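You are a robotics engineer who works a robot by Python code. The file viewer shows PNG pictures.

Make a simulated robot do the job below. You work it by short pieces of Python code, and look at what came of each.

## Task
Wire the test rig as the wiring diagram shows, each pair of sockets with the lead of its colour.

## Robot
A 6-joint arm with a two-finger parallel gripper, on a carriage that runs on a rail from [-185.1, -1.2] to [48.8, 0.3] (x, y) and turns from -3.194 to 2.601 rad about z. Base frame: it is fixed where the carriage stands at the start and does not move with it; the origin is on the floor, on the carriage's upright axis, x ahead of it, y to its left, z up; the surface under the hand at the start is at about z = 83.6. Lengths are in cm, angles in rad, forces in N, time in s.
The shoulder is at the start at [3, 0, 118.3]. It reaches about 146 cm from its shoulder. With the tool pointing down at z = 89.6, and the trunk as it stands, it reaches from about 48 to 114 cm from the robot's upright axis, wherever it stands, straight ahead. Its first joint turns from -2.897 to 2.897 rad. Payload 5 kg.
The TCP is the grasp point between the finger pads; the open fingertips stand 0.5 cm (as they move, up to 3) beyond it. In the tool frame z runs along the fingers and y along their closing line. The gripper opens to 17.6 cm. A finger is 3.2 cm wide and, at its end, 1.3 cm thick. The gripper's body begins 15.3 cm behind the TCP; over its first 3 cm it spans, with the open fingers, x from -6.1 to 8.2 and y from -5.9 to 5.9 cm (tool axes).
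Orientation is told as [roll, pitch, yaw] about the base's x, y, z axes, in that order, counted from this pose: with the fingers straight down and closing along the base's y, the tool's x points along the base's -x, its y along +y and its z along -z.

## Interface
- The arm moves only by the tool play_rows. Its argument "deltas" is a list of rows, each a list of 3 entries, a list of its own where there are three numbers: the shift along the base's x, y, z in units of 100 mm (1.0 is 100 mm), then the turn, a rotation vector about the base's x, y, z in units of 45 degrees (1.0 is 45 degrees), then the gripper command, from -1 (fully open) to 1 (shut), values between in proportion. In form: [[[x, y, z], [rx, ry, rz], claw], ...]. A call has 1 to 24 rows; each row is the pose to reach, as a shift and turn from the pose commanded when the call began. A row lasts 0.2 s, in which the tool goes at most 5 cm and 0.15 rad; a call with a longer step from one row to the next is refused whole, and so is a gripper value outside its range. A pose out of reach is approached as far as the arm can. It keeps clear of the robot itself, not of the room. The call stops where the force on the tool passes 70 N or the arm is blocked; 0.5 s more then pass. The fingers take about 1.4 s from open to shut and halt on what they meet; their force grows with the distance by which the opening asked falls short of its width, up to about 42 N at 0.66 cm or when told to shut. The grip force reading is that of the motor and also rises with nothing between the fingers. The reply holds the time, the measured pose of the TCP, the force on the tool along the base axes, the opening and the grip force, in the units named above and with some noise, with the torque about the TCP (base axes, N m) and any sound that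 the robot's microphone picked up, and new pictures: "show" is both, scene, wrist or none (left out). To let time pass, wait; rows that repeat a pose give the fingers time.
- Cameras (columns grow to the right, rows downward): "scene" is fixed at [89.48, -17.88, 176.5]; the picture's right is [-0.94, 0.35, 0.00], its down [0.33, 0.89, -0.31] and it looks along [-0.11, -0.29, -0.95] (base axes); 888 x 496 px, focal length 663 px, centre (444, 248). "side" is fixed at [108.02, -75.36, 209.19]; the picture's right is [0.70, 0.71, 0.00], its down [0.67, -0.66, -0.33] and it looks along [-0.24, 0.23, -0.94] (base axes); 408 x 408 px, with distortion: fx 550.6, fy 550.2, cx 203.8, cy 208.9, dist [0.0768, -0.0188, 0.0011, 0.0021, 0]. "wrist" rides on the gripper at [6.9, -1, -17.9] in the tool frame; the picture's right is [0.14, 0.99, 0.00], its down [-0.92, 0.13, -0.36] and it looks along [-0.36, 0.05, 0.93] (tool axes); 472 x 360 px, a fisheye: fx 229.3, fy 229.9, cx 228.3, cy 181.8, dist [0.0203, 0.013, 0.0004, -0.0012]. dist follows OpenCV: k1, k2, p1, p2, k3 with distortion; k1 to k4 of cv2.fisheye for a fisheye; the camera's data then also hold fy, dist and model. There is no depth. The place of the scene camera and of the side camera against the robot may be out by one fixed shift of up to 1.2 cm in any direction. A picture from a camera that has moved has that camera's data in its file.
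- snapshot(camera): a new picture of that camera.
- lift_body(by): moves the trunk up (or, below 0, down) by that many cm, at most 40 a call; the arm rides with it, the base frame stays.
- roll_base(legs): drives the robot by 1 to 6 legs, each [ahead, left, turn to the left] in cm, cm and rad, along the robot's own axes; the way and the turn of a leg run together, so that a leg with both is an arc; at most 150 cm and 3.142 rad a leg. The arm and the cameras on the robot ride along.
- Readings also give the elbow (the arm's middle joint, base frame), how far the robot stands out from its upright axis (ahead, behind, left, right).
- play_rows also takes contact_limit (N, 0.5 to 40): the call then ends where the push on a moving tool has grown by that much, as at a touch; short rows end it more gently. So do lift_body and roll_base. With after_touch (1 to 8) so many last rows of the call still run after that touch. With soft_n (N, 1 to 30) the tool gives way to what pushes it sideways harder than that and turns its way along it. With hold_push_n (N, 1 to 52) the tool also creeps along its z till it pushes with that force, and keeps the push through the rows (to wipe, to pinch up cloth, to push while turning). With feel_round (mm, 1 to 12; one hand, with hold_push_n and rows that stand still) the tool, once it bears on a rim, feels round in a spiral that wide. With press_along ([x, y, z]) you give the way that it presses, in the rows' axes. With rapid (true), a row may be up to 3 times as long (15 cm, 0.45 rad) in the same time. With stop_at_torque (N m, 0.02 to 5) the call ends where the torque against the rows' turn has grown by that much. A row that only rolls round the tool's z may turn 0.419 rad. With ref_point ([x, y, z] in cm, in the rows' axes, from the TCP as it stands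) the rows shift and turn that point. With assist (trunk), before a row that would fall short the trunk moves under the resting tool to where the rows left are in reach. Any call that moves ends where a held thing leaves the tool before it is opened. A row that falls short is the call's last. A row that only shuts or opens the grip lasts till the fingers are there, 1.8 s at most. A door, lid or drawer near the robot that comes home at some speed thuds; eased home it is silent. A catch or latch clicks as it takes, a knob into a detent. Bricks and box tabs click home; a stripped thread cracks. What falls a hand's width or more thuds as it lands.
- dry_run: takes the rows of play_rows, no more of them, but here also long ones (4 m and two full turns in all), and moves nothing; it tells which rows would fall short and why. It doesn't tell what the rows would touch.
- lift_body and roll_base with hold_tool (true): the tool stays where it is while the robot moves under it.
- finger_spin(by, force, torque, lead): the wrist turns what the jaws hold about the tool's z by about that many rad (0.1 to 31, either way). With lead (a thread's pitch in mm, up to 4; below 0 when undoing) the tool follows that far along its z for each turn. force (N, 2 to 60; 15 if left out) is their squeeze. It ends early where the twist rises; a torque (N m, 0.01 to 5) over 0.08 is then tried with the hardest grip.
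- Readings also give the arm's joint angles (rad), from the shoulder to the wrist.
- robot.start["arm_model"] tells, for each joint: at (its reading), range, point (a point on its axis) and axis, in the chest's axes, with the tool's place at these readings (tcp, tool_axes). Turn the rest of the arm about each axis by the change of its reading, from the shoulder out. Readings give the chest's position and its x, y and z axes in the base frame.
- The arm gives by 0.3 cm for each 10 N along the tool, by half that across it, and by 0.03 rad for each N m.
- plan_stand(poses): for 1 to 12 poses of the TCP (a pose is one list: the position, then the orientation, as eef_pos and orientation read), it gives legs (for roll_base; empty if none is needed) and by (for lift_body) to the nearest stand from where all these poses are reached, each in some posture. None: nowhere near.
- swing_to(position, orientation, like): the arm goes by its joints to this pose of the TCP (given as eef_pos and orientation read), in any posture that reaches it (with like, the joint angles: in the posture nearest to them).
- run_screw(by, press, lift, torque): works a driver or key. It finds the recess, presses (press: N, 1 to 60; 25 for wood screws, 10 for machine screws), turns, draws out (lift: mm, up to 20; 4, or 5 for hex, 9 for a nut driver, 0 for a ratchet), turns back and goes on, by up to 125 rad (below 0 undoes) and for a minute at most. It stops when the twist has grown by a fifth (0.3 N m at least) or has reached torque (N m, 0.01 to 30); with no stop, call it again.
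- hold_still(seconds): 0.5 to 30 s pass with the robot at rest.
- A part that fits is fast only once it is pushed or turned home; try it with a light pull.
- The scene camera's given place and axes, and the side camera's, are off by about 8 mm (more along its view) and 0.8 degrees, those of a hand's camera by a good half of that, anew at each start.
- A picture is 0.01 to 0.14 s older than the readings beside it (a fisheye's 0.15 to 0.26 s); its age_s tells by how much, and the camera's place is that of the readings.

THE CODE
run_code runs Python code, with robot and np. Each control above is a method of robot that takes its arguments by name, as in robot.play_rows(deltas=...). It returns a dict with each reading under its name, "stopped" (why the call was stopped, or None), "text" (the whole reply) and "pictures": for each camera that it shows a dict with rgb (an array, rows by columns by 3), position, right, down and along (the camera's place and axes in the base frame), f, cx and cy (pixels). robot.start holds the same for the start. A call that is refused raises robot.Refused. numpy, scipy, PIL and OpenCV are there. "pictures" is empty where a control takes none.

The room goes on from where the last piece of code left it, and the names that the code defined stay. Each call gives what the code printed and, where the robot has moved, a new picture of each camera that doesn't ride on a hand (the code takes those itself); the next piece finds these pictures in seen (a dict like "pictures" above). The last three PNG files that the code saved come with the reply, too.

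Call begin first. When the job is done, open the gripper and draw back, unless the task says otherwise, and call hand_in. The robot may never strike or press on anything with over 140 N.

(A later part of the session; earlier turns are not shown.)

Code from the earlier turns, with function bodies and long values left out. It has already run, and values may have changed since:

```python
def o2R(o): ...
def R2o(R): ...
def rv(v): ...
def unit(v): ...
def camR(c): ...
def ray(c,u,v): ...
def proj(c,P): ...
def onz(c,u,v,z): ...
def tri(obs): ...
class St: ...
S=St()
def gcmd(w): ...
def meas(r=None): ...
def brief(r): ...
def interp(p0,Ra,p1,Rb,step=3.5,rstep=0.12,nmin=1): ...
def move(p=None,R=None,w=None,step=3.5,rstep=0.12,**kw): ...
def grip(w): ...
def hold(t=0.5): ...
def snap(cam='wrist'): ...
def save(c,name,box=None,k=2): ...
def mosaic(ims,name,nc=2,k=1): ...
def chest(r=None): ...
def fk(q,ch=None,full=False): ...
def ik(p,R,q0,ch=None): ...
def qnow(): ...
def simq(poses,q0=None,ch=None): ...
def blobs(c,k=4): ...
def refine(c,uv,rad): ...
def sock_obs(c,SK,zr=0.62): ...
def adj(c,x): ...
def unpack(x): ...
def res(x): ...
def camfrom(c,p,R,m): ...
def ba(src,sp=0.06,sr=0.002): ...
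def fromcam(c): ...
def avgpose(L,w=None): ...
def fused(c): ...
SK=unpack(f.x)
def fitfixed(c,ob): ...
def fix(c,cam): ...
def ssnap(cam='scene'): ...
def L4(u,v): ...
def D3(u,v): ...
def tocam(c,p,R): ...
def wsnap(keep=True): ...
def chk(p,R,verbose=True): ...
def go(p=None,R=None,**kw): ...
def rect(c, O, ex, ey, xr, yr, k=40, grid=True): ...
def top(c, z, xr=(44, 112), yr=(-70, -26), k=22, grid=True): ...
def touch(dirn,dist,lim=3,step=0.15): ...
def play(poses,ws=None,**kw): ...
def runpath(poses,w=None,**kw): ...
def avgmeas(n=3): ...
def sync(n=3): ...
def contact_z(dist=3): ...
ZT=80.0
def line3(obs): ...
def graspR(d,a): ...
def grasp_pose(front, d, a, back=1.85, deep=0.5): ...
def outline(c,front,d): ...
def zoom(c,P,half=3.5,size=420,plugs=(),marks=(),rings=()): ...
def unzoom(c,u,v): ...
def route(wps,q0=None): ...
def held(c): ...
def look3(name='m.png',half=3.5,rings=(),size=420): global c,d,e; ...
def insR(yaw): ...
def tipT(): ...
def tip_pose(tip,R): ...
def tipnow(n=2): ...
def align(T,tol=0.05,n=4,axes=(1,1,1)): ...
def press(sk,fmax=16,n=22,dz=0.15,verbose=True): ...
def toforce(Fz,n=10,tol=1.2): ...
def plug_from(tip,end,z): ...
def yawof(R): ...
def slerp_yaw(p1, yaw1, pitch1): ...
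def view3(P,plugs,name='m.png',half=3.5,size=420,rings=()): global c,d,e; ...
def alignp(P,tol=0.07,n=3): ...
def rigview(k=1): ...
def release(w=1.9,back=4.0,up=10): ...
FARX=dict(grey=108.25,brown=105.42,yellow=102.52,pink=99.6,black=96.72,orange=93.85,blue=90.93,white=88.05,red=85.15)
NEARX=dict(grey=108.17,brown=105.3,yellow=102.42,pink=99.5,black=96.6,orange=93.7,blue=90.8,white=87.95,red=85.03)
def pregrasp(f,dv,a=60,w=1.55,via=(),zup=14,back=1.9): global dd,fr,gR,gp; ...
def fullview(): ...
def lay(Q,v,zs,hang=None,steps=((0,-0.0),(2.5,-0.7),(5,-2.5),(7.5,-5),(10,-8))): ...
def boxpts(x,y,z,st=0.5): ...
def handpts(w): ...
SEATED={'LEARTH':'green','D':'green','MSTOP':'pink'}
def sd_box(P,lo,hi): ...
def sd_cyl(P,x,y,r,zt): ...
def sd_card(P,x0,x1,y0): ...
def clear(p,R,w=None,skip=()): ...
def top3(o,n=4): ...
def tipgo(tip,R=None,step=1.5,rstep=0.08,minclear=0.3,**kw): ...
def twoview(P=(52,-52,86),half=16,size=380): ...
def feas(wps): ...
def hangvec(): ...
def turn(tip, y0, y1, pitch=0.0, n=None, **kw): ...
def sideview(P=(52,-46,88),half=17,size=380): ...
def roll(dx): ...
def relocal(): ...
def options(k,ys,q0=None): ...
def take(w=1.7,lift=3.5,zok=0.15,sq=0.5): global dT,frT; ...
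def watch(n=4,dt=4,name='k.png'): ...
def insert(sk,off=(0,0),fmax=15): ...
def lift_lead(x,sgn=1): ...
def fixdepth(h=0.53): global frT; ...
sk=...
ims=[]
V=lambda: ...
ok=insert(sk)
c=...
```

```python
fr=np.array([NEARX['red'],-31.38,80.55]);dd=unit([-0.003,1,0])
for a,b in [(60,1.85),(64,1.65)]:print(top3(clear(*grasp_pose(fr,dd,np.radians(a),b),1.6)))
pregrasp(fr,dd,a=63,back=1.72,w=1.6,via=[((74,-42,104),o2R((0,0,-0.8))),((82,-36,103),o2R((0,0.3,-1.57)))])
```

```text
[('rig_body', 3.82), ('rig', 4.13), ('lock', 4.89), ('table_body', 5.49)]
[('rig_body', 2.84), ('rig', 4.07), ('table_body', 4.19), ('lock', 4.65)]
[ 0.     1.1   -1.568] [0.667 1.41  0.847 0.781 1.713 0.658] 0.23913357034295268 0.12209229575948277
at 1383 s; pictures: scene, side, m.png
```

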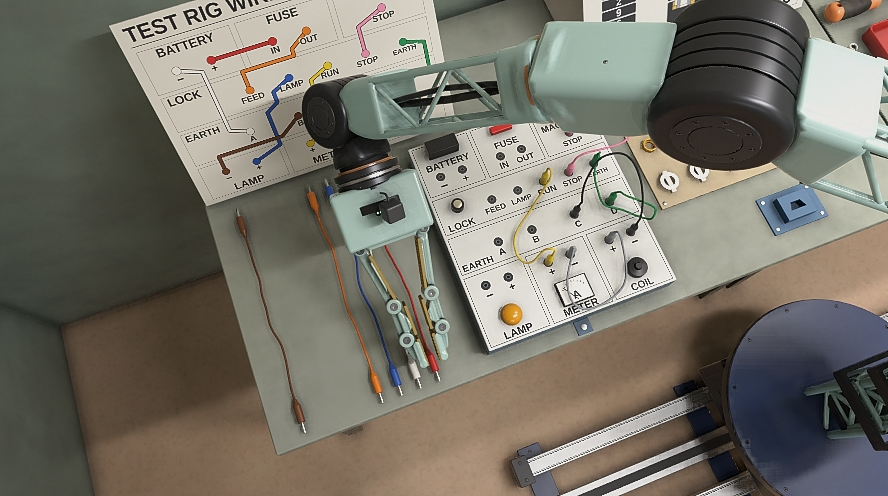

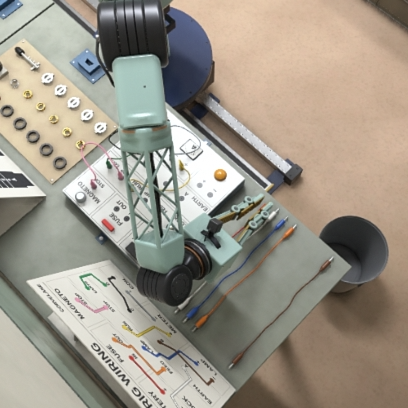

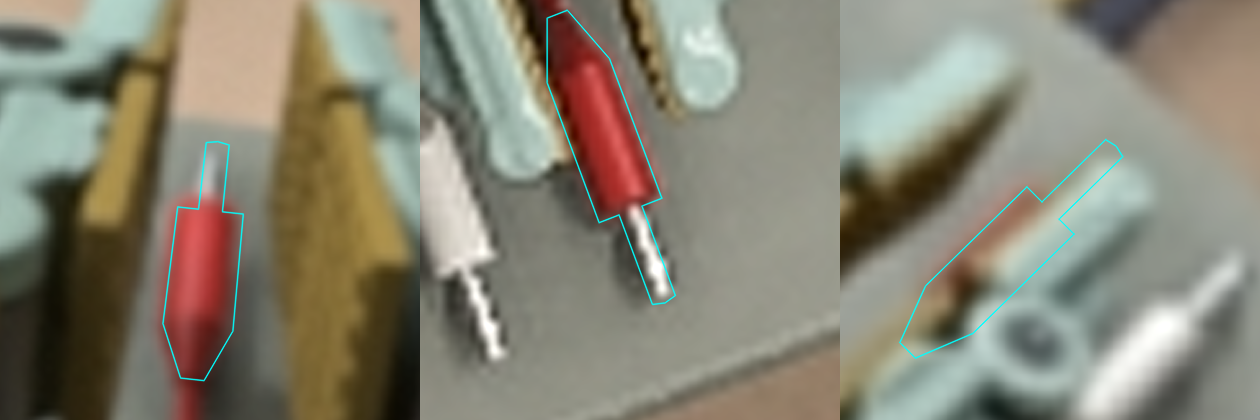

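```python
fr=fr+[-0.06,-0.03,0];gp,gR=grasp_pose(fr,dd,np.radians(63),1.72)
if take(1.6,lift=1.6):
    watch(2,3);fixdepth();assert S.last['gripper_width']>0.95
    sk=SK['BAT+'];ims=[];V=lambda:twoview((78,-54,85),16,330)
    tipgo((84.5,-35,90),o2R((0,0.7,-1.57)),step=1.2);tipgo((83,-46,97),insR(-1.57),step=1.2);ims.append(V())
    tipgo((75,-54,95),step=1.2,contact_limit=3);ims.append(V())
    tipgo(sk+[0,0,6],step=1,contact_limit=3);ims.append(V())
    tipgo(sk+[0,0,1.5],step=0.8,contact_limit=3);ims.append(V())
    mosaic(ims,'d.png',4,1)
    look3(rings=[sk],half=4);print(top3(clear(*tip_pose(sk-[0,0,1.6],S.R),1.7)))
```

```text
touch True [-0.158 -0.03  -0.159] along -0.029701916884288034 [0.135 0.06  0.485]
t 1395.6 p [84.78, -34.99, 82.63] o [0.014, 1.105, -1.561] F [-0.3, 0.1, -0.7] T [-0.02, 0.02, 0.02] w 0.98 gf 25.6 stop None mean force: [-0.23, 0.07, 0.29]
[-0.258  0.     4.132] [0.449 0.    0.893] [-0.015 -0.28  -0.11 ]
t 1399.5 p [84.92, -35.09, 84.23] o [0.014, 1.105, -1.561] F [0.3, -0.8, 0.0] T [0.0, 0.01, 0.07] w 0.98 gf 25.1 stop None
0.98 25.6 | 0.98 25.3 | depth was 0.631617021838585 back 1.7304121173203255 gap 0.2922234275697145
[('rig', 0.27), ('lock', 1.42), ('battery', 2.85), ('fuse', 5.59)]
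at 1421 s; pictures: scene, side, k.png, d.png, m.png
```

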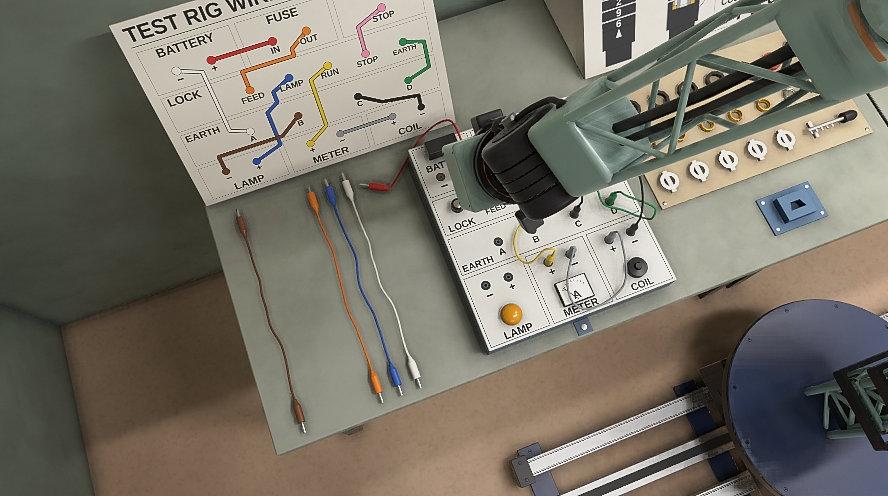

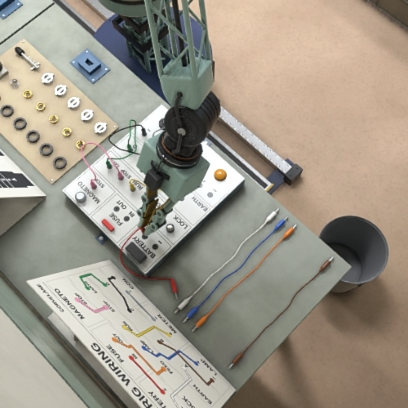

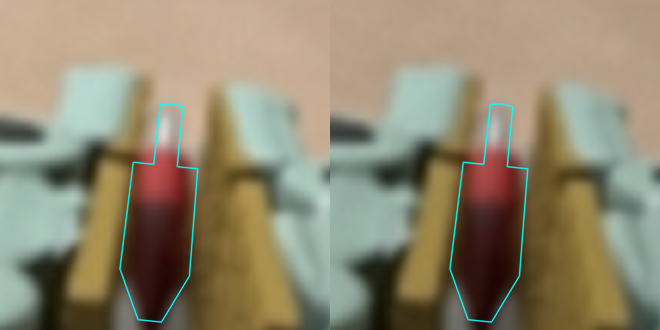

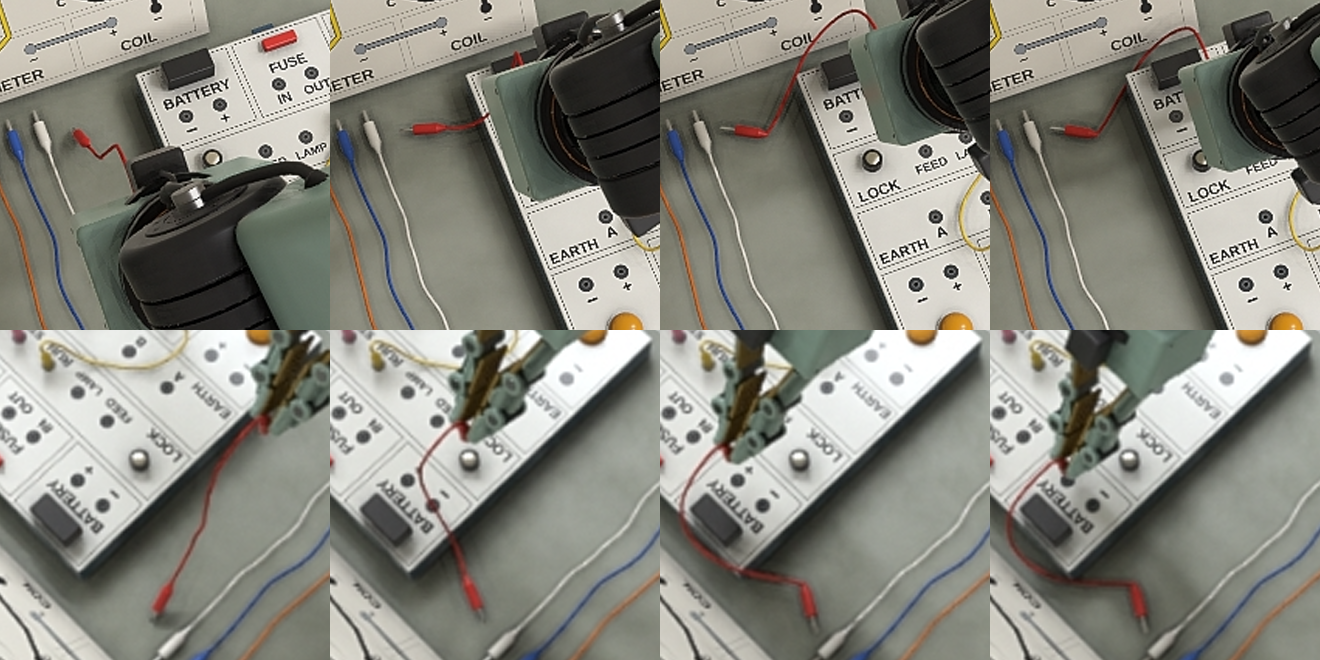

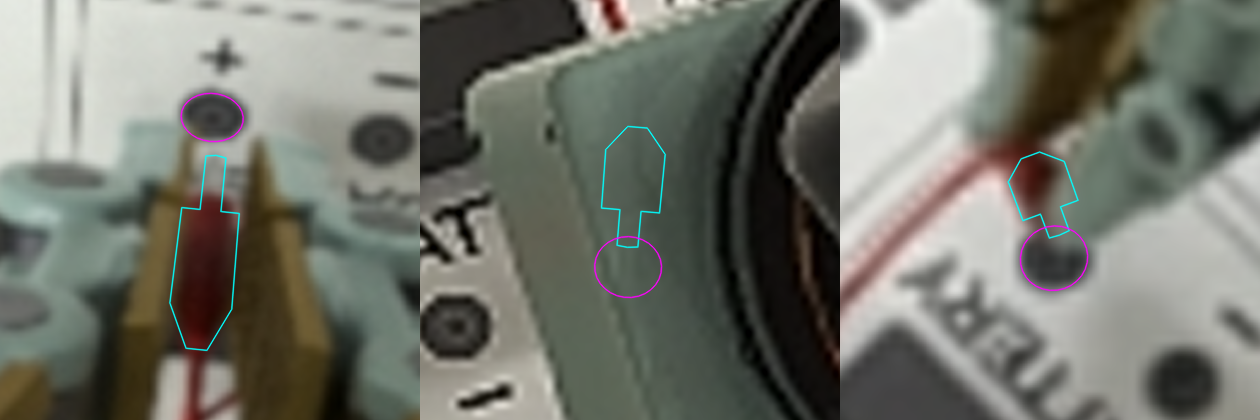

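```python
d=ssnap();save(top(d,80.55,(76,92),(-69,-55),45),'t.png',k=1)
SEATED['BAT+']='red'
for ang in (-10,-25,-40):
    dv=np.array([np.cos(np.radians(ang)),np.sin(np.radians(ang)),0])
    for a,b in [(52,2.15),(58,1.9)]:
        g=grasp_pose(np.array([85.3,-62,80.55]),dv,np.radians(a),b);y=R2o(g[1])[2];y=y-2*np.pi if y>0 else y
        q=route([((72,-55,103),o2R((0,0,-1.57))),((78,-58,103),o2R((0,0,(y-1.57)/2))),((80,-58,103),o2R((0,0,y))),(g[0]+[0,0,14],g[1]),g])
        print(ang,a,top3(clear(*g,1.6),3),q['q'],q['marg'].min(),q['dq'])
del SEATED['BAT+']
```

```text
-10 52 [('rig', 0.59), ('battery', 0.67), ('BAT+', 2.78)] [0.822 1.047 1.778 2.275 0.675 0.306] 0.33450677714110855 0.5075396592750541
-10 58 [('battery', -0.07), ('rig', 0.08), ('fuse', 2.04)] [0.838 1.081 1.803 2.342 0.819 0.218] 0.33450677714110855 0.5050881505167235
-25 52 [('rig', 0.41), ('battery', 1.05), ('BAT+', 1.72)] [0.731 1.027 1.865 2.762 0.672 0.116] 0.07270608247694366 1.107189353957208
-25 58 [('rig', 0.08), ('BAT+', 0.37), ('lock', 0.85)] [0.739 1.062 1.896 2.792 0.839 0.074] 0.07034215046183911 1.1055894561916793
-40 52 [('rig', 0.6), ('BAT+', 2.81), ('lock', 2.93)] [ 0.626  1.022  1.886 -3.054  0.675  6.257] -3.2554685097029283 2.416081535749982
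-40 58 [('rig', 0.12), ('lock', 1.96), ('rig_body', 2.57)] [ 0.624  1.058  1.919 -3.06   0.848  6.267] -3.265516606317881 2.425886388899801
at 1421 s; pictures: t.png
```

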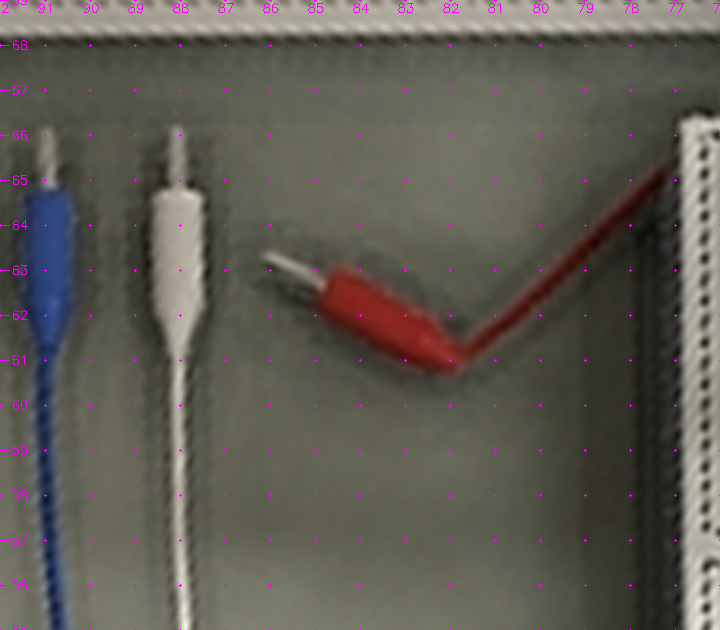

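```python
ok=insert(sk)
look3('i.png',rings=[sk],half=3)
if ok:
    release(1.7);SEATED['BAT+']='red'
    go((66,-48,104),o2R((0,0,-1.57)))
    d=ssnap();e=ssnap('side');save(np.hstack([top(k,80.55,(76,92),(-69,-55),45) for k in (d,e)]),'t.png',k=1)
```

```text
aligned [-0.104 -0.084 -0.   ] [ 0.001  0.    -1.   ] [-0.165  0.055 -0.45 ]
touch True [-0.08  -0.142 -0.078] [0.465 0.52  0.215]
SOUND heard snap
[[-0.08 -0.19 -0.11  0.72  0.02  2.36]
 [ 0.01  0.01 -1.48  0.98 -1.1   6.45]
 [-0.12 -0.06 -1.64  0.56  3.56 12.33]
 [-0.06 -0.01 -1.64  1.04  0.87 12.54]
 [-0.07  0.04 -1.62  0.98  0.76 16.53]]
snap at -1.479665247057369 torque [-0.338  0.008] if all on plug [-0.322 -0.037] w 0.98
t 1463.1 p [70.44, -53.53, 101.09] o [0.002, -0.464, -1.567] F [0.1, 0.4, -0.6] T [-0.03, 0.04, -0.04] w 1.69 gf 0.2 stop None
at 1464 s; pictures: scene, side, i.png, t.png
```

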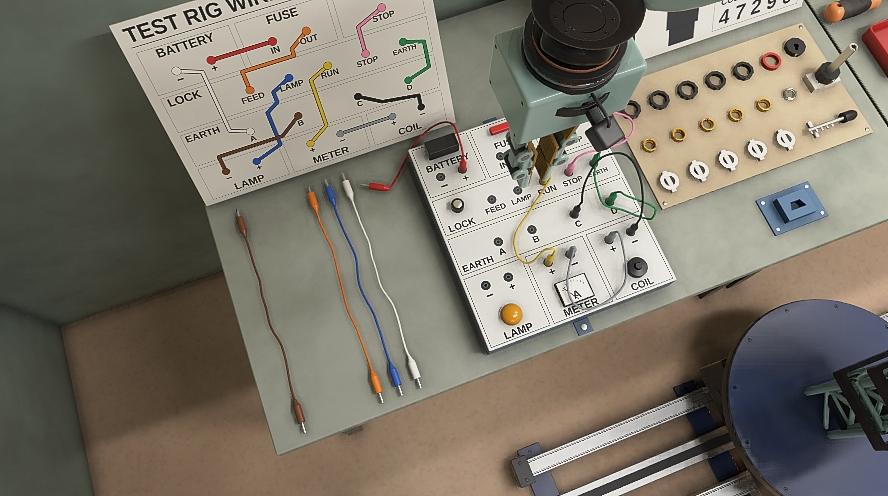

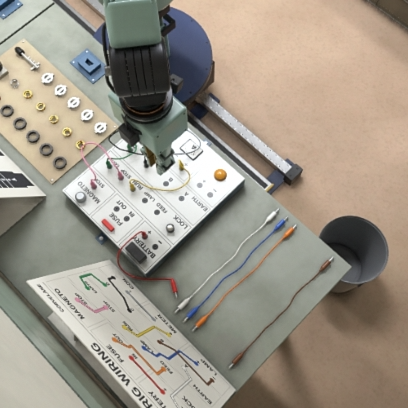

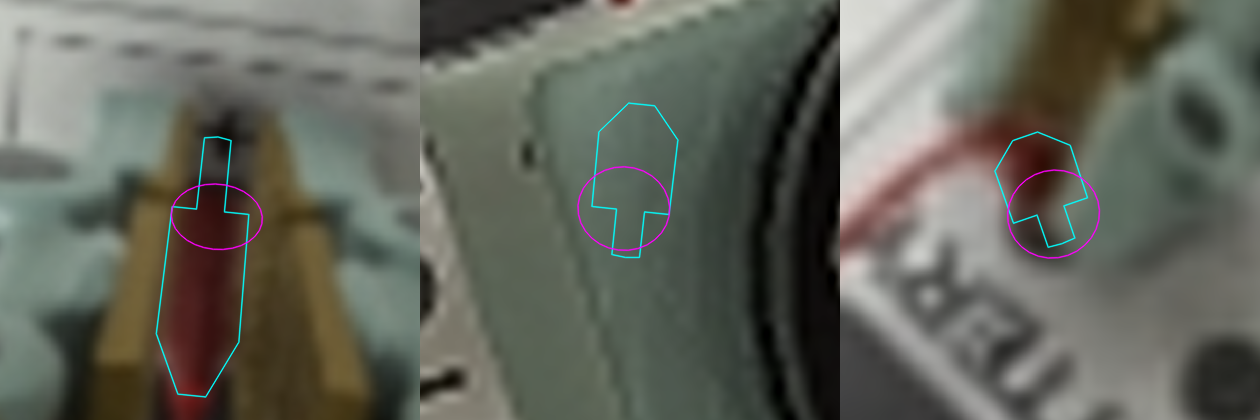

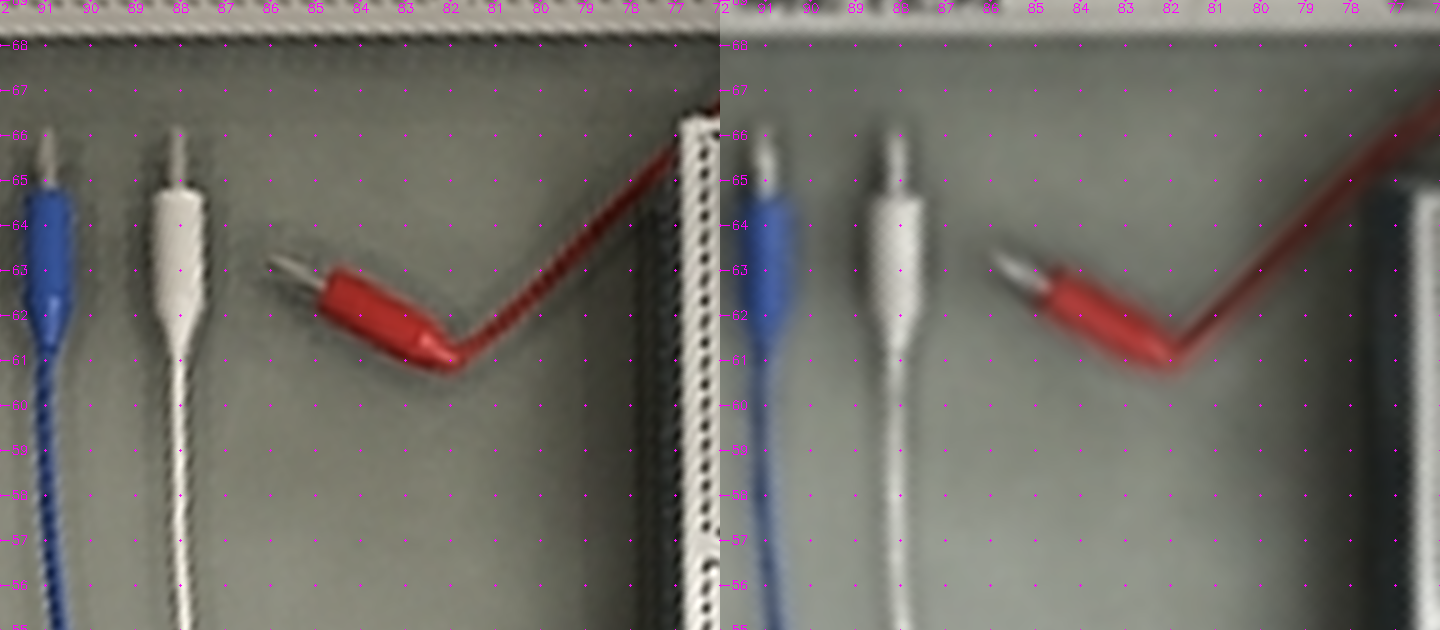

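```python
fr=np.array([84.7,-62.57,80.55]);dd=unit([0.873,-0.488,0])
def reorient(fr,dd,newend,newang,y0,zs=ZT,w=1.9):
    cen=fr-dd*1.2;R=o2R((0,0,y0));P=np.r_[cen[:2],zs+2.95+0.12]
    dth=np.radians(newang)-np.arctan2(dd[1],dd[0]);nd=rv([0,0,dth])@dd
    P2=np.r_[np.array(newend)+nd[:2]*2.25,P[2]];R2=o2R((0,0,y0+dth))
    print(top3(clear(P,R,w)),top3(clear(P2,R2,w)))
    grip(w);go(P+[0,0,17],R);go(P+[0,0,3],step=1.5,contact_limit=4)
    alignp(P);r=move(P,step=0.3,contact_limit=3);brief(r);assert not r['stopped']
    r=grip(0.6);brief(r);assert 0.9<r['gripper_width']<1.2
    move(P+[0,0,0.25]);r=move(P2+[0,0,0.25],R2,step=0.5,rstep=0.08,contact_limit=3);assert not r['stopped'];move(P2);hold(1)
    grip(w);hold(0.5);r=move(P2+[0,0,4],step=0.7,contact_limit=3);assert not r['stopped'];go(P2+[0,0,20],step=2)
reorient(fr,dd,(82.2,-60.2),-76,np.arctan2(dd[1],dd[0]))
go((70,-46,104),o2R((0,0,0.3)))
d=ssnap();e=ssnap('side');save(np.hstack([top(k,80.55,(76,92),(-69,-55),45) for k in (d,e)]),'t.png',k=1)
```

```text
[('rig', 3.04), ('card', 3.67), ('battery', 5.74), ('lock', 10.75)] [('rig', 1.4), ('card', 3.92), ('battery', 4.13), ('BAT+', 8.15)]
t 1481.0 p [83.78, -61.9, 82.94] o [0.001, 0.001, -0.507] F [0.5, 0.1, 0.0] T [0.0, 0.03, -0.03] w 1.87 gf 0.2 stop None
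t 1481.7 p [83.77, -61.89, 82.96] o [0.001, 0.001, -0.507] F [-0.4, 0.1, -0.5] T [-0.01, 0.07, 0.03] w 1.01 gf 25.4 stop None mean force: [0.17, 0.17, 0.23]
at 1495 s; pictures: scene, side, t.png
```

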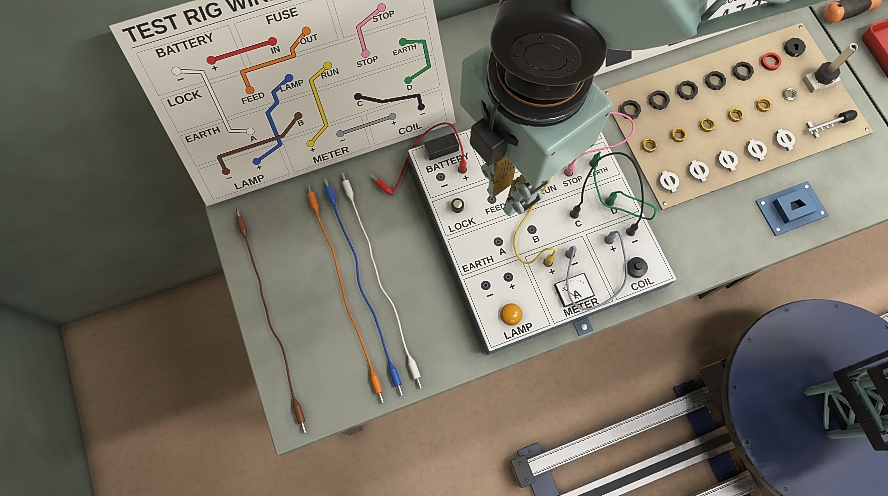

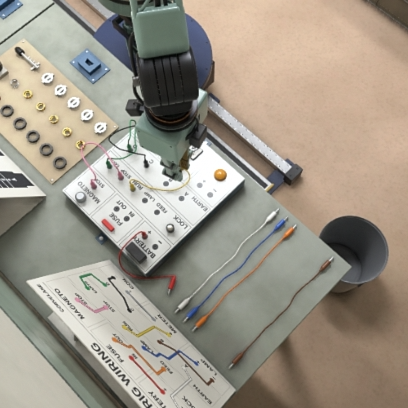

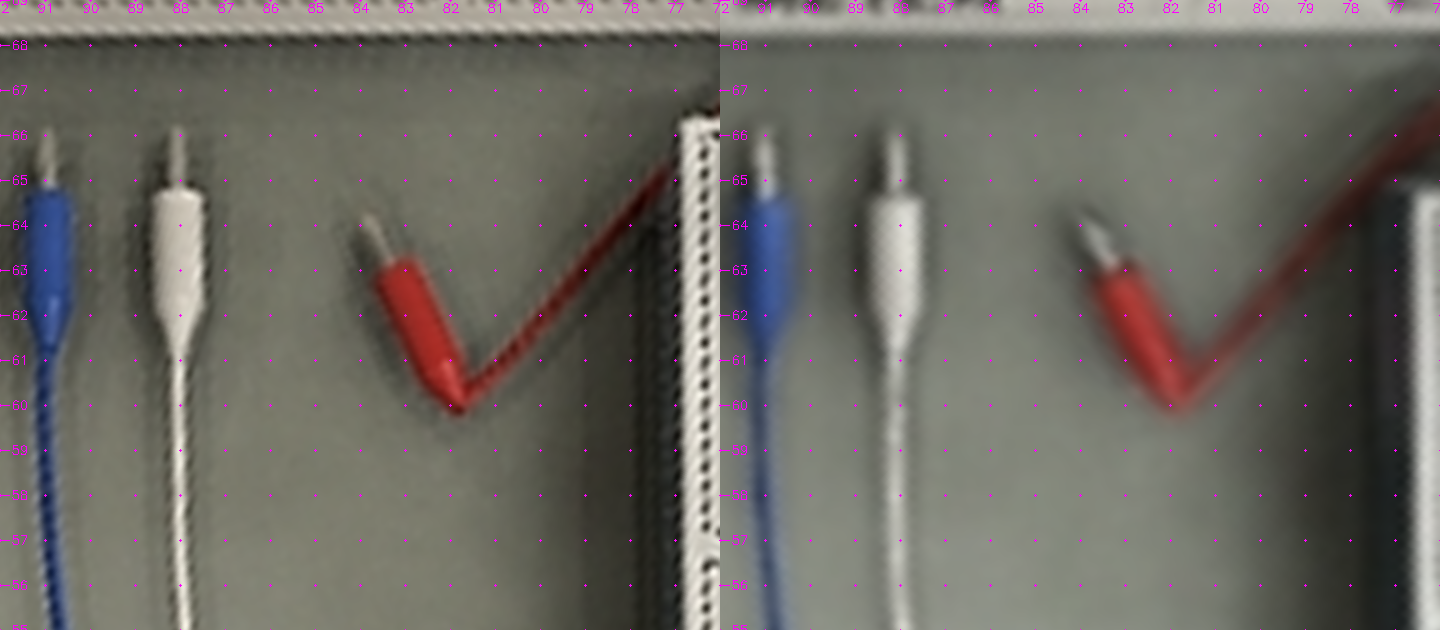

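```python
fr=np.array([83.22,-63.08,80.55]);dd=unit([83.22-81.7,-63.08+59.95,0])
for a,b in [(55,2.0),(58,1.9),(60,1.85)]:print(top3(clear(*grasp_pose(fr,dd,np.radians(a),b),1.6)))
pregrasp(fr,dd,a=58,back=1.9,w=1.6,via=[((78,-54,103),o2R((0,0.1,1.3))),((80,-56,102),o2R((0,0.8,1.6)))])
```

```text
[('rig', -0.23), ('lock', 0.97), ('rig_body', 3.51), ('battery', 3.77)]
[('rig', -0.25), ('lock', 0.41), ('rig_body', 2.57), ('battery', 3.77)]
[('rig', -0.27), ('lock', 0.09), ('rig_body', 1.93), ('battery', 3.77)]
[0.    1.012 2.023] [ 0.482  1.073  1.836 -2.394  0.833 -0.186] 0.4681519331836719 0.26067747518930395
at 1507 s; pictures: scene, side, m.png
```

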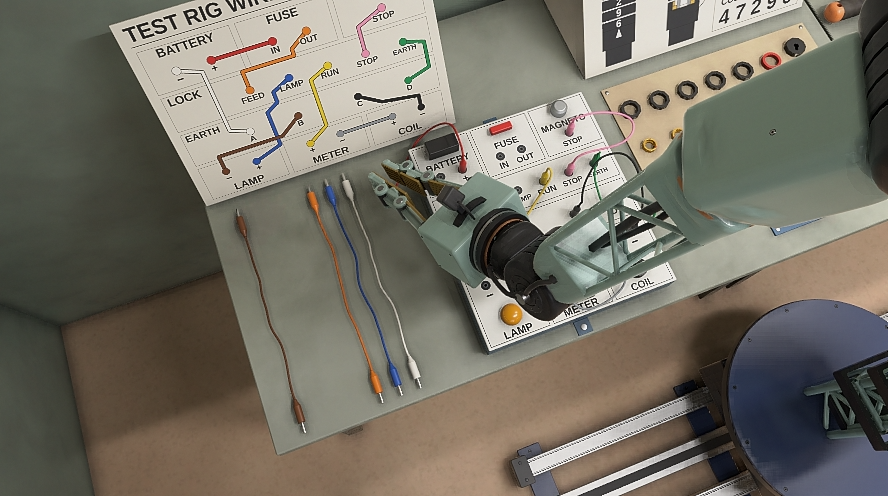

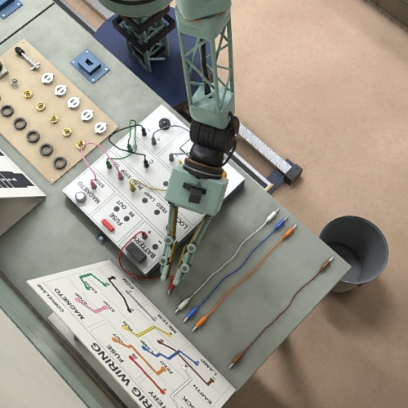

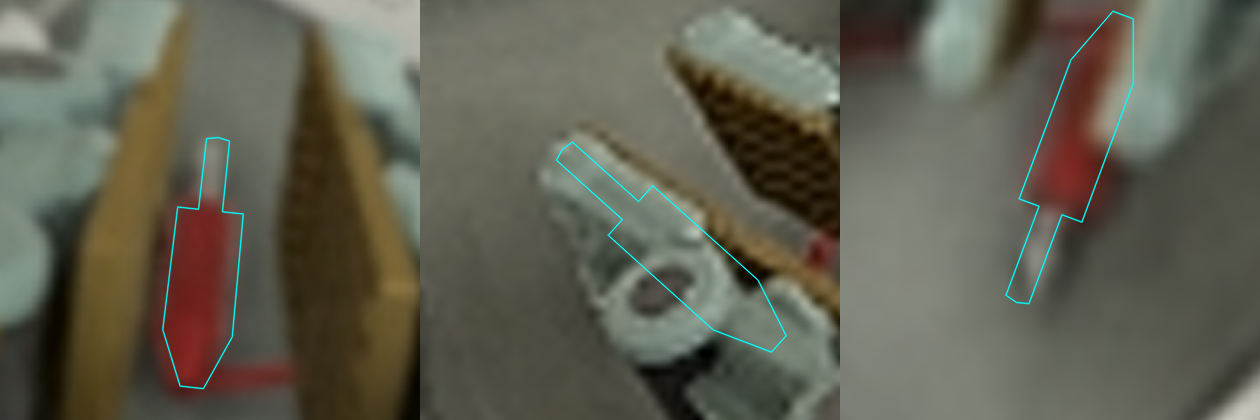

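```python
left=-gR[:,1];print(left)
fr=fr+0.13*left;gp,gR=grasp_pose(fr,dd,np.radians(58),1.88);gp=gp+0.08*left
ok=take(1.55,lift=1.6)
if ok: watch(2,3);fixdepth()
look3('g.png')
```

```text
[ 0.9    0.437 -0.   ]
touch True [ 0.012  0.061 -0.138] along -0.04989695380297131 [ 0.435 -0.165  0.63 ]
t 1519.8 p [81.88, -59.87, 82.75] o [0.006, 1.012, 2.029] F [0.2, 0.0, 0.8] T [-0.01, -0.02, 0.02] w 1.03 gf 26.1 stop None mean force: [0.11, 0.28, -0.27]
[-0.012  0.     4.184] [0.531 0.    0.848] [-0.195  0.175 -0.135]
t 1523.9 p [81.74, -59.91, 84.23] o [0.006, 1.012, 2.029] F [0.0, 0.9, -0.1] T [-0.04, 0.0, -0.01] w 1.03 gf 26.6 stop None
1.03 26.5 | 1.03 26.5 | depth was 0.6484731806913877 back 1.956325718247875 gap 0.2586963249196305
at 1528 s; pictures: scene, side, k.png, g.png
```

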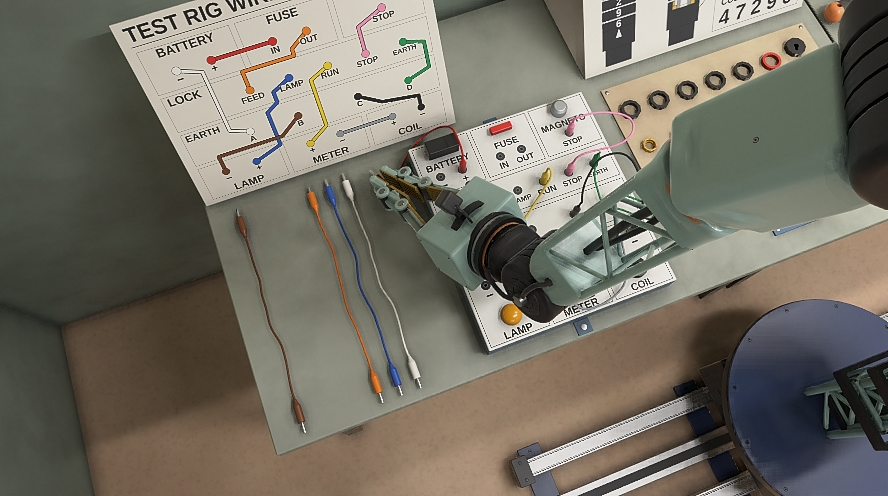

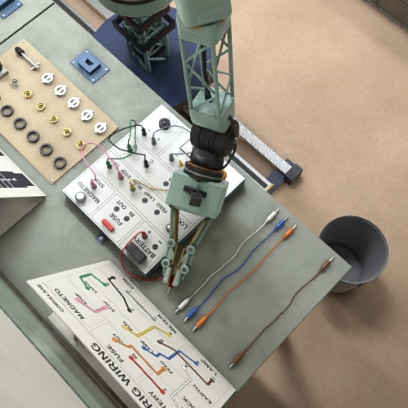

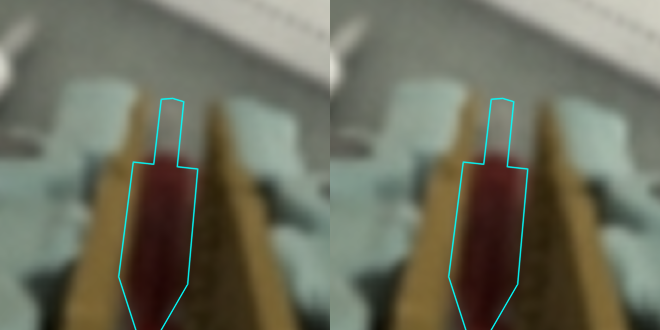

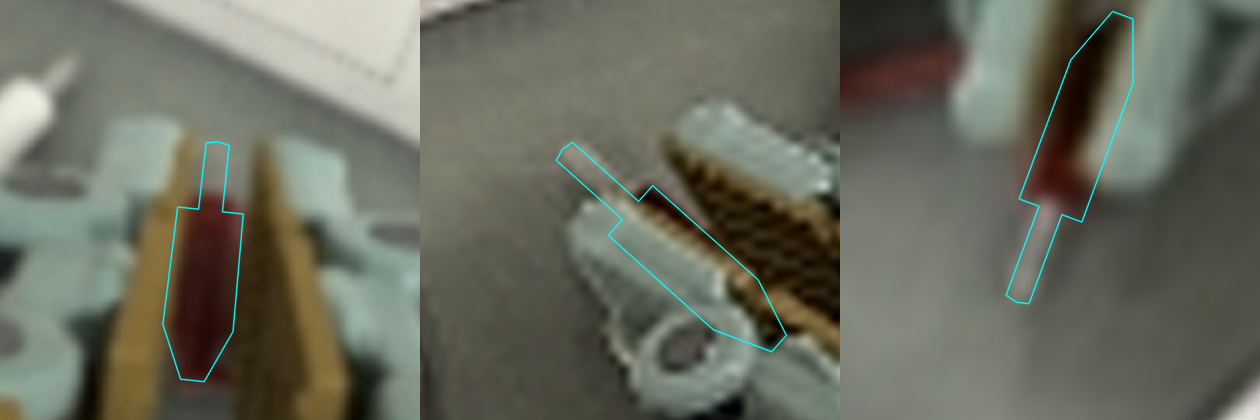

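```python
sk=SK['FIN'];ims=[];V=lambda:sideview((68,-60,88),15,380)
tipgo(S.p+S.R@tipT()+[0,0,6],step=1,contact_limit=3)
tipgo((79,-58,96),o2R((0,0.8,1.6)),contact_limit=3)
tipgo((73,-58,101.5),o2R((0,0.1,1.4)),contact_limit=3);ims.append(V())
turn((70.5,-59,102.5),1.4,-1.57,contact_limit=3)
tipgo((68,-63,102),insR(-1.57),contact_limit=3);ims.append(V())
tipgo((63,-64,95),contact_limit=3);ims.append(V())
tipgo(sk+[0,-1,6],step=1,contact_limit=3);ims.append(V())
tipgo(sk+[0,0,1.5],step=0.8,contact_limit=3);ims.append(V())
mosaic(ims,'d.png',5,1)
look3(rings=[sk],half=4);print(top3(clear(*tip_pose(sk-[0,0,1.6],S.R),1.7)))
```

```text
[('rig', 0.24), ('RUN', 1.49), ('BAT+', 2.95), ('fuse', 3.46)]
at 1563 s; pictures: scene, side, d.png, m.png
```

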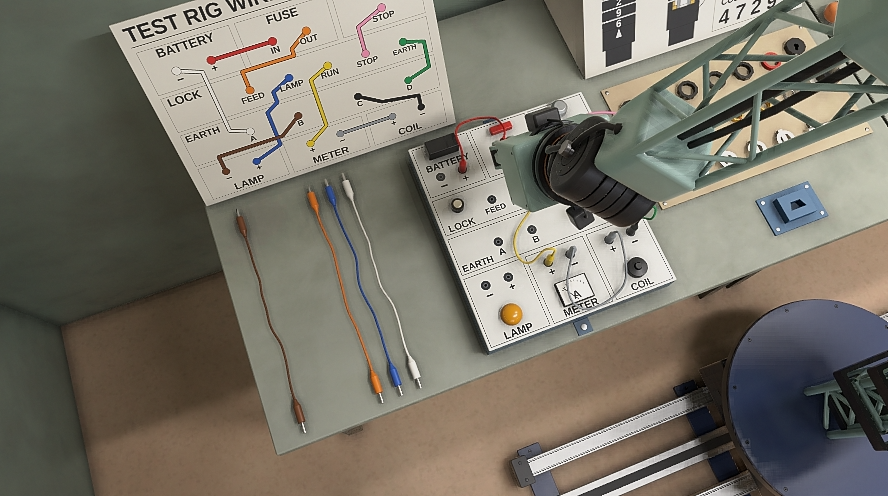

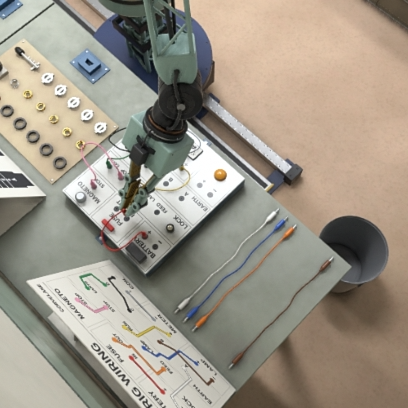

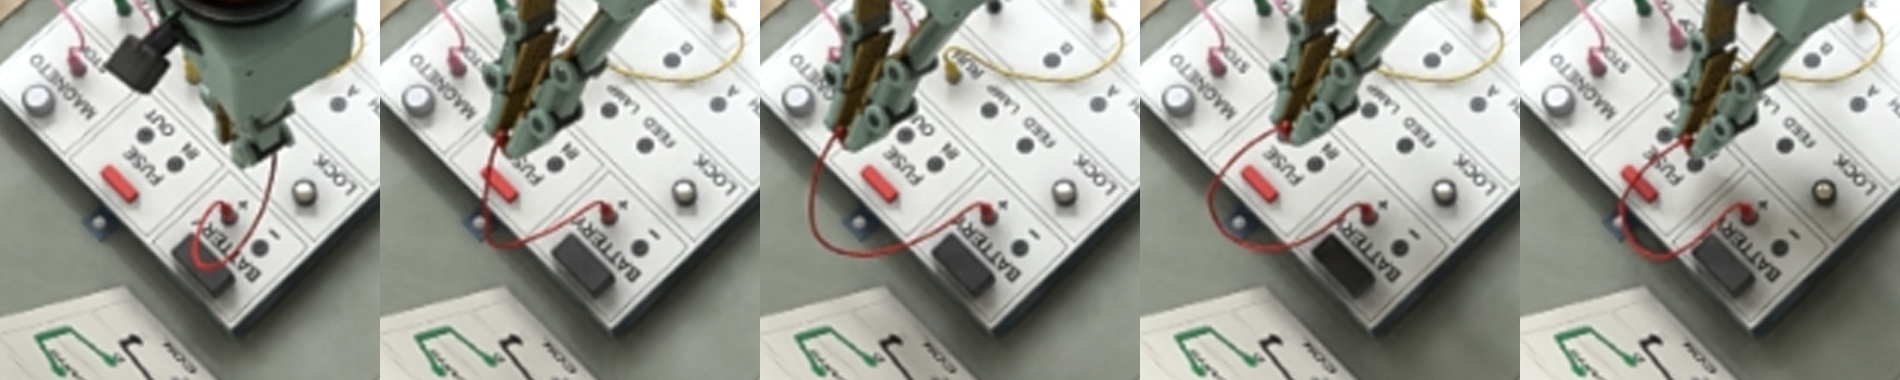

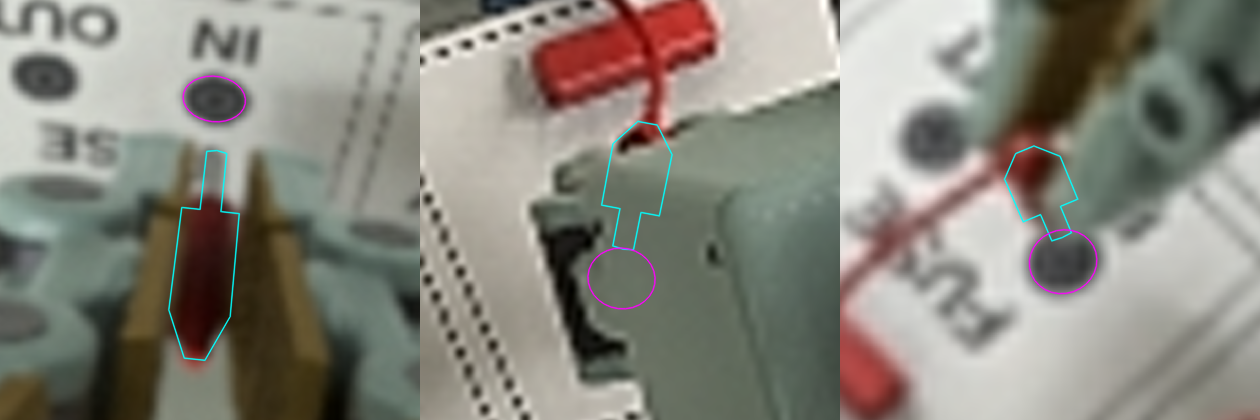

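```python
ok=insert(sk)
look3('i.png',rings=[sk],half=3)
if ok:
    release(1.7);SEATED['FIN']='red'
    pregrasp((FARX['orange']+0.03,-64.62,80.55),(0.003,-1,0),a=65,back=1.65,via=[((70,-50,104),o2R((0,0,-1.0))),((76,-48,104),o2R((0,0.3,0.3))),((82,-48,102),o2R((0,0.5,1.57)))])
```

```text
aligned [-0.003 -0.069 -0.   ] [-0.004 -0.002 -1.   ] [0.26  0.035 0.   ]
touch True [ 0.085 -0.025 -0.188] [-0.865 -1.95   0.63 ]
[[ 0.04 -0.01 -0.24 -0.93 -1.49  4.7 ]
 [-0.   -0.06 -1.63  0.04 -0.65  6.31]
 [-0.06 -0.09 -1.7  -0.83 -0.2  10.76]
 [ 0.01 -0.08 -1.66 -0.69 -0.62 13.06]
 [-0.01 -0.15 -1.65 -1.87 -0.85 17.05]]
snap at -1.6251427604033353 torque [-0.375  0.028] if all on plug [-0.436  0.061] w 0.98
t 1603.3 p [64.07, -53.14, 100.82] o [0.0, -0.558, -1.568] F [-0.7, -1.3, 0.0] T [0.05, 0.02, 0.01] w 1.65 gf 0.0 stop None
[-0.     1.134  1.574] [ 0.328  1.293  1.207 -1.553  1.028 -0.722] 0.59663 0.31677410684606055
at 1619 s; pictures: scene, side, i.png, m.png
```

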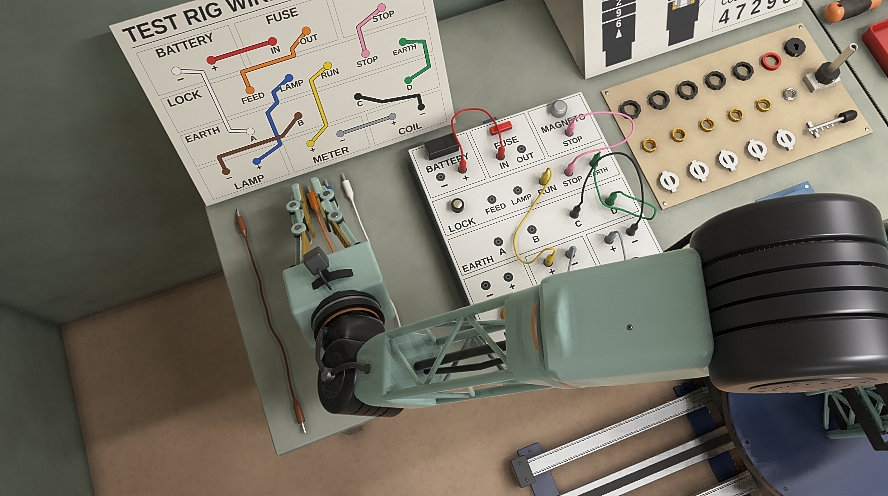

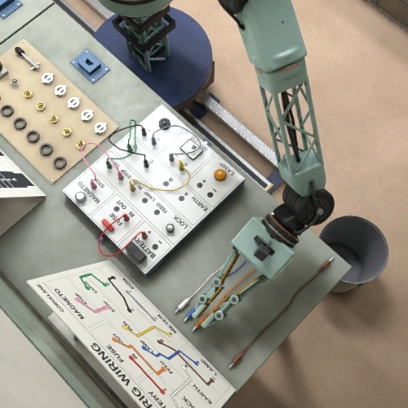

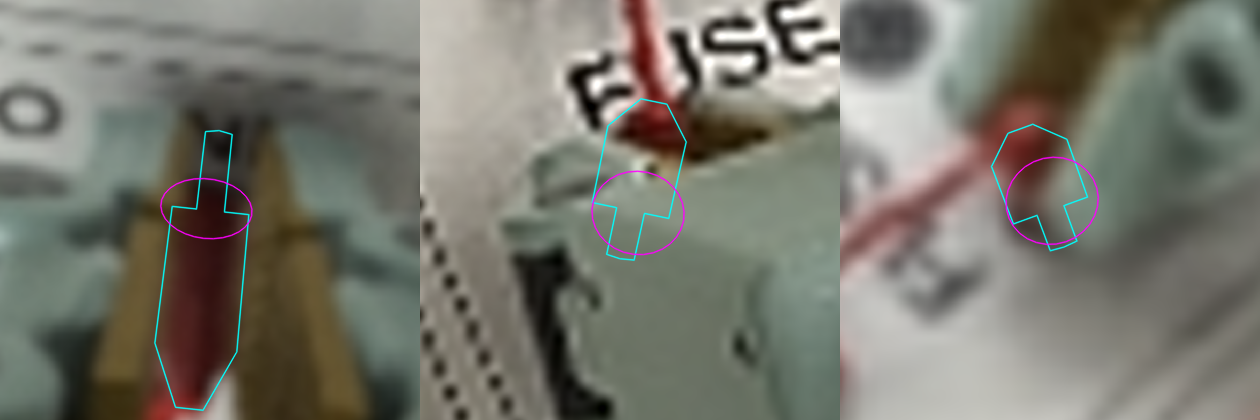

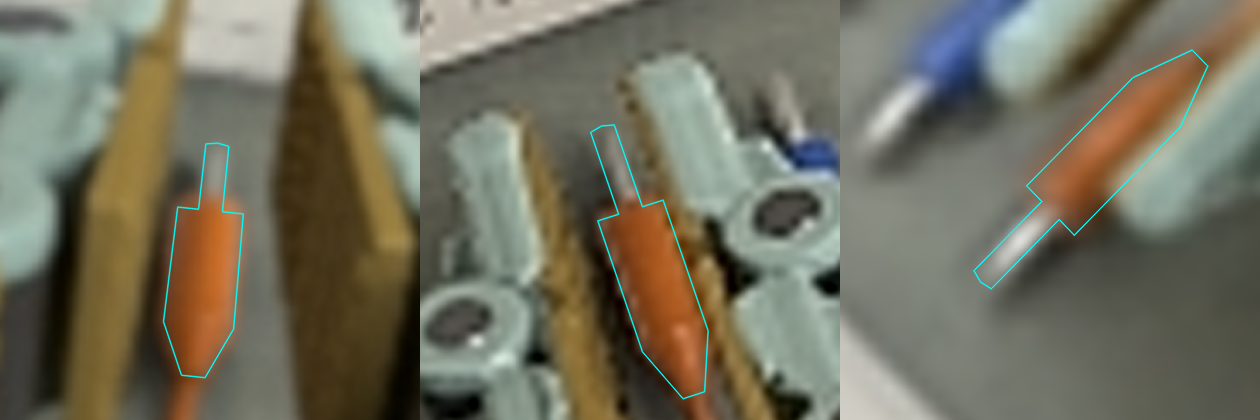

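```python
if take(1.55,lift=1.5):
    watch(2,3);fixdepth();assert S.last['gripper_width']>0.95
    lift_lead(fr[0])
    tipgo((82,-46,117));tipgo((79,-52,114),insR(1.57));tipgo((79,-64,109),insR(0.6));hold(1.5)
    sk=SK['FEED'];ims=[];V=lambda:zoom(ssnap(),(75,-52,84),17,420)
    lay((83,-63),(0,1),ZT,hangvec());ims.append(V())
    tipgo((73,-50,91),step=1);ims.append(V())
    tipgo(sk+[0,0,5],step=1);tipgo(sk+[0,0,1.5],step=0.7,contact_limit=3);ims.append(V())
    mosaic(ims,'d.png',3,1)
    look3(rings=[sk],half=4);options('FEED',[0.3,0.6,1.0,1.57])
```

```text
touch True [-0.126  0.177 -0.095] along -0.17703504496141928 [-0.215  0.235  0.34 ]
t 1632.1 p [93.81, -61.08, 82.61] o [-0.01, 1.135, 1.567] F [-0.4, -0.5, 0.0] T [0.02, 0.01, 0.02] w 1.06 gf 26.4 stop None mean force: [0.36, 0.01, -0.26]
[-0.353  0.     4.115] [0.422 0.    0.907] [0.13  0.065 0.305]
t 1635.8 p [93.78, -60.94, 84.21] o [-0.01, 1.135, 1.567] F [-0.3, -0.3, -0.3] T [0.05, -0.01, -0.01] w 1.06 gf 26.4 stop None
1.06 26.7 | 1.06 26.8 | depth was 0.6059232055794169 back 1.6544632532999017 gap 0.30478114105189796
FEED 0.3 [('rig', 0.28), ('FIN', 1.58), ('BAT+', 3.24), ('RUN', 3.44)]
FEED 0.6 [('rig', 0.28), ('FIN', 2.19), ('RUN', 2.68), ('BAT+', 2.73)]
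FEED 1.0 [('rig', 0.28), ('BAT+', 1.52), ('lock', 2.49), ('FIN', 2.95)]
FEED 1.57 [('rig', 0.28), ('BAT+', 1.68), ('FIN', 1.73), ('lock', 1.86)]
at 1679 s; pictures: scene, side, k.png, d.png, m.png
```

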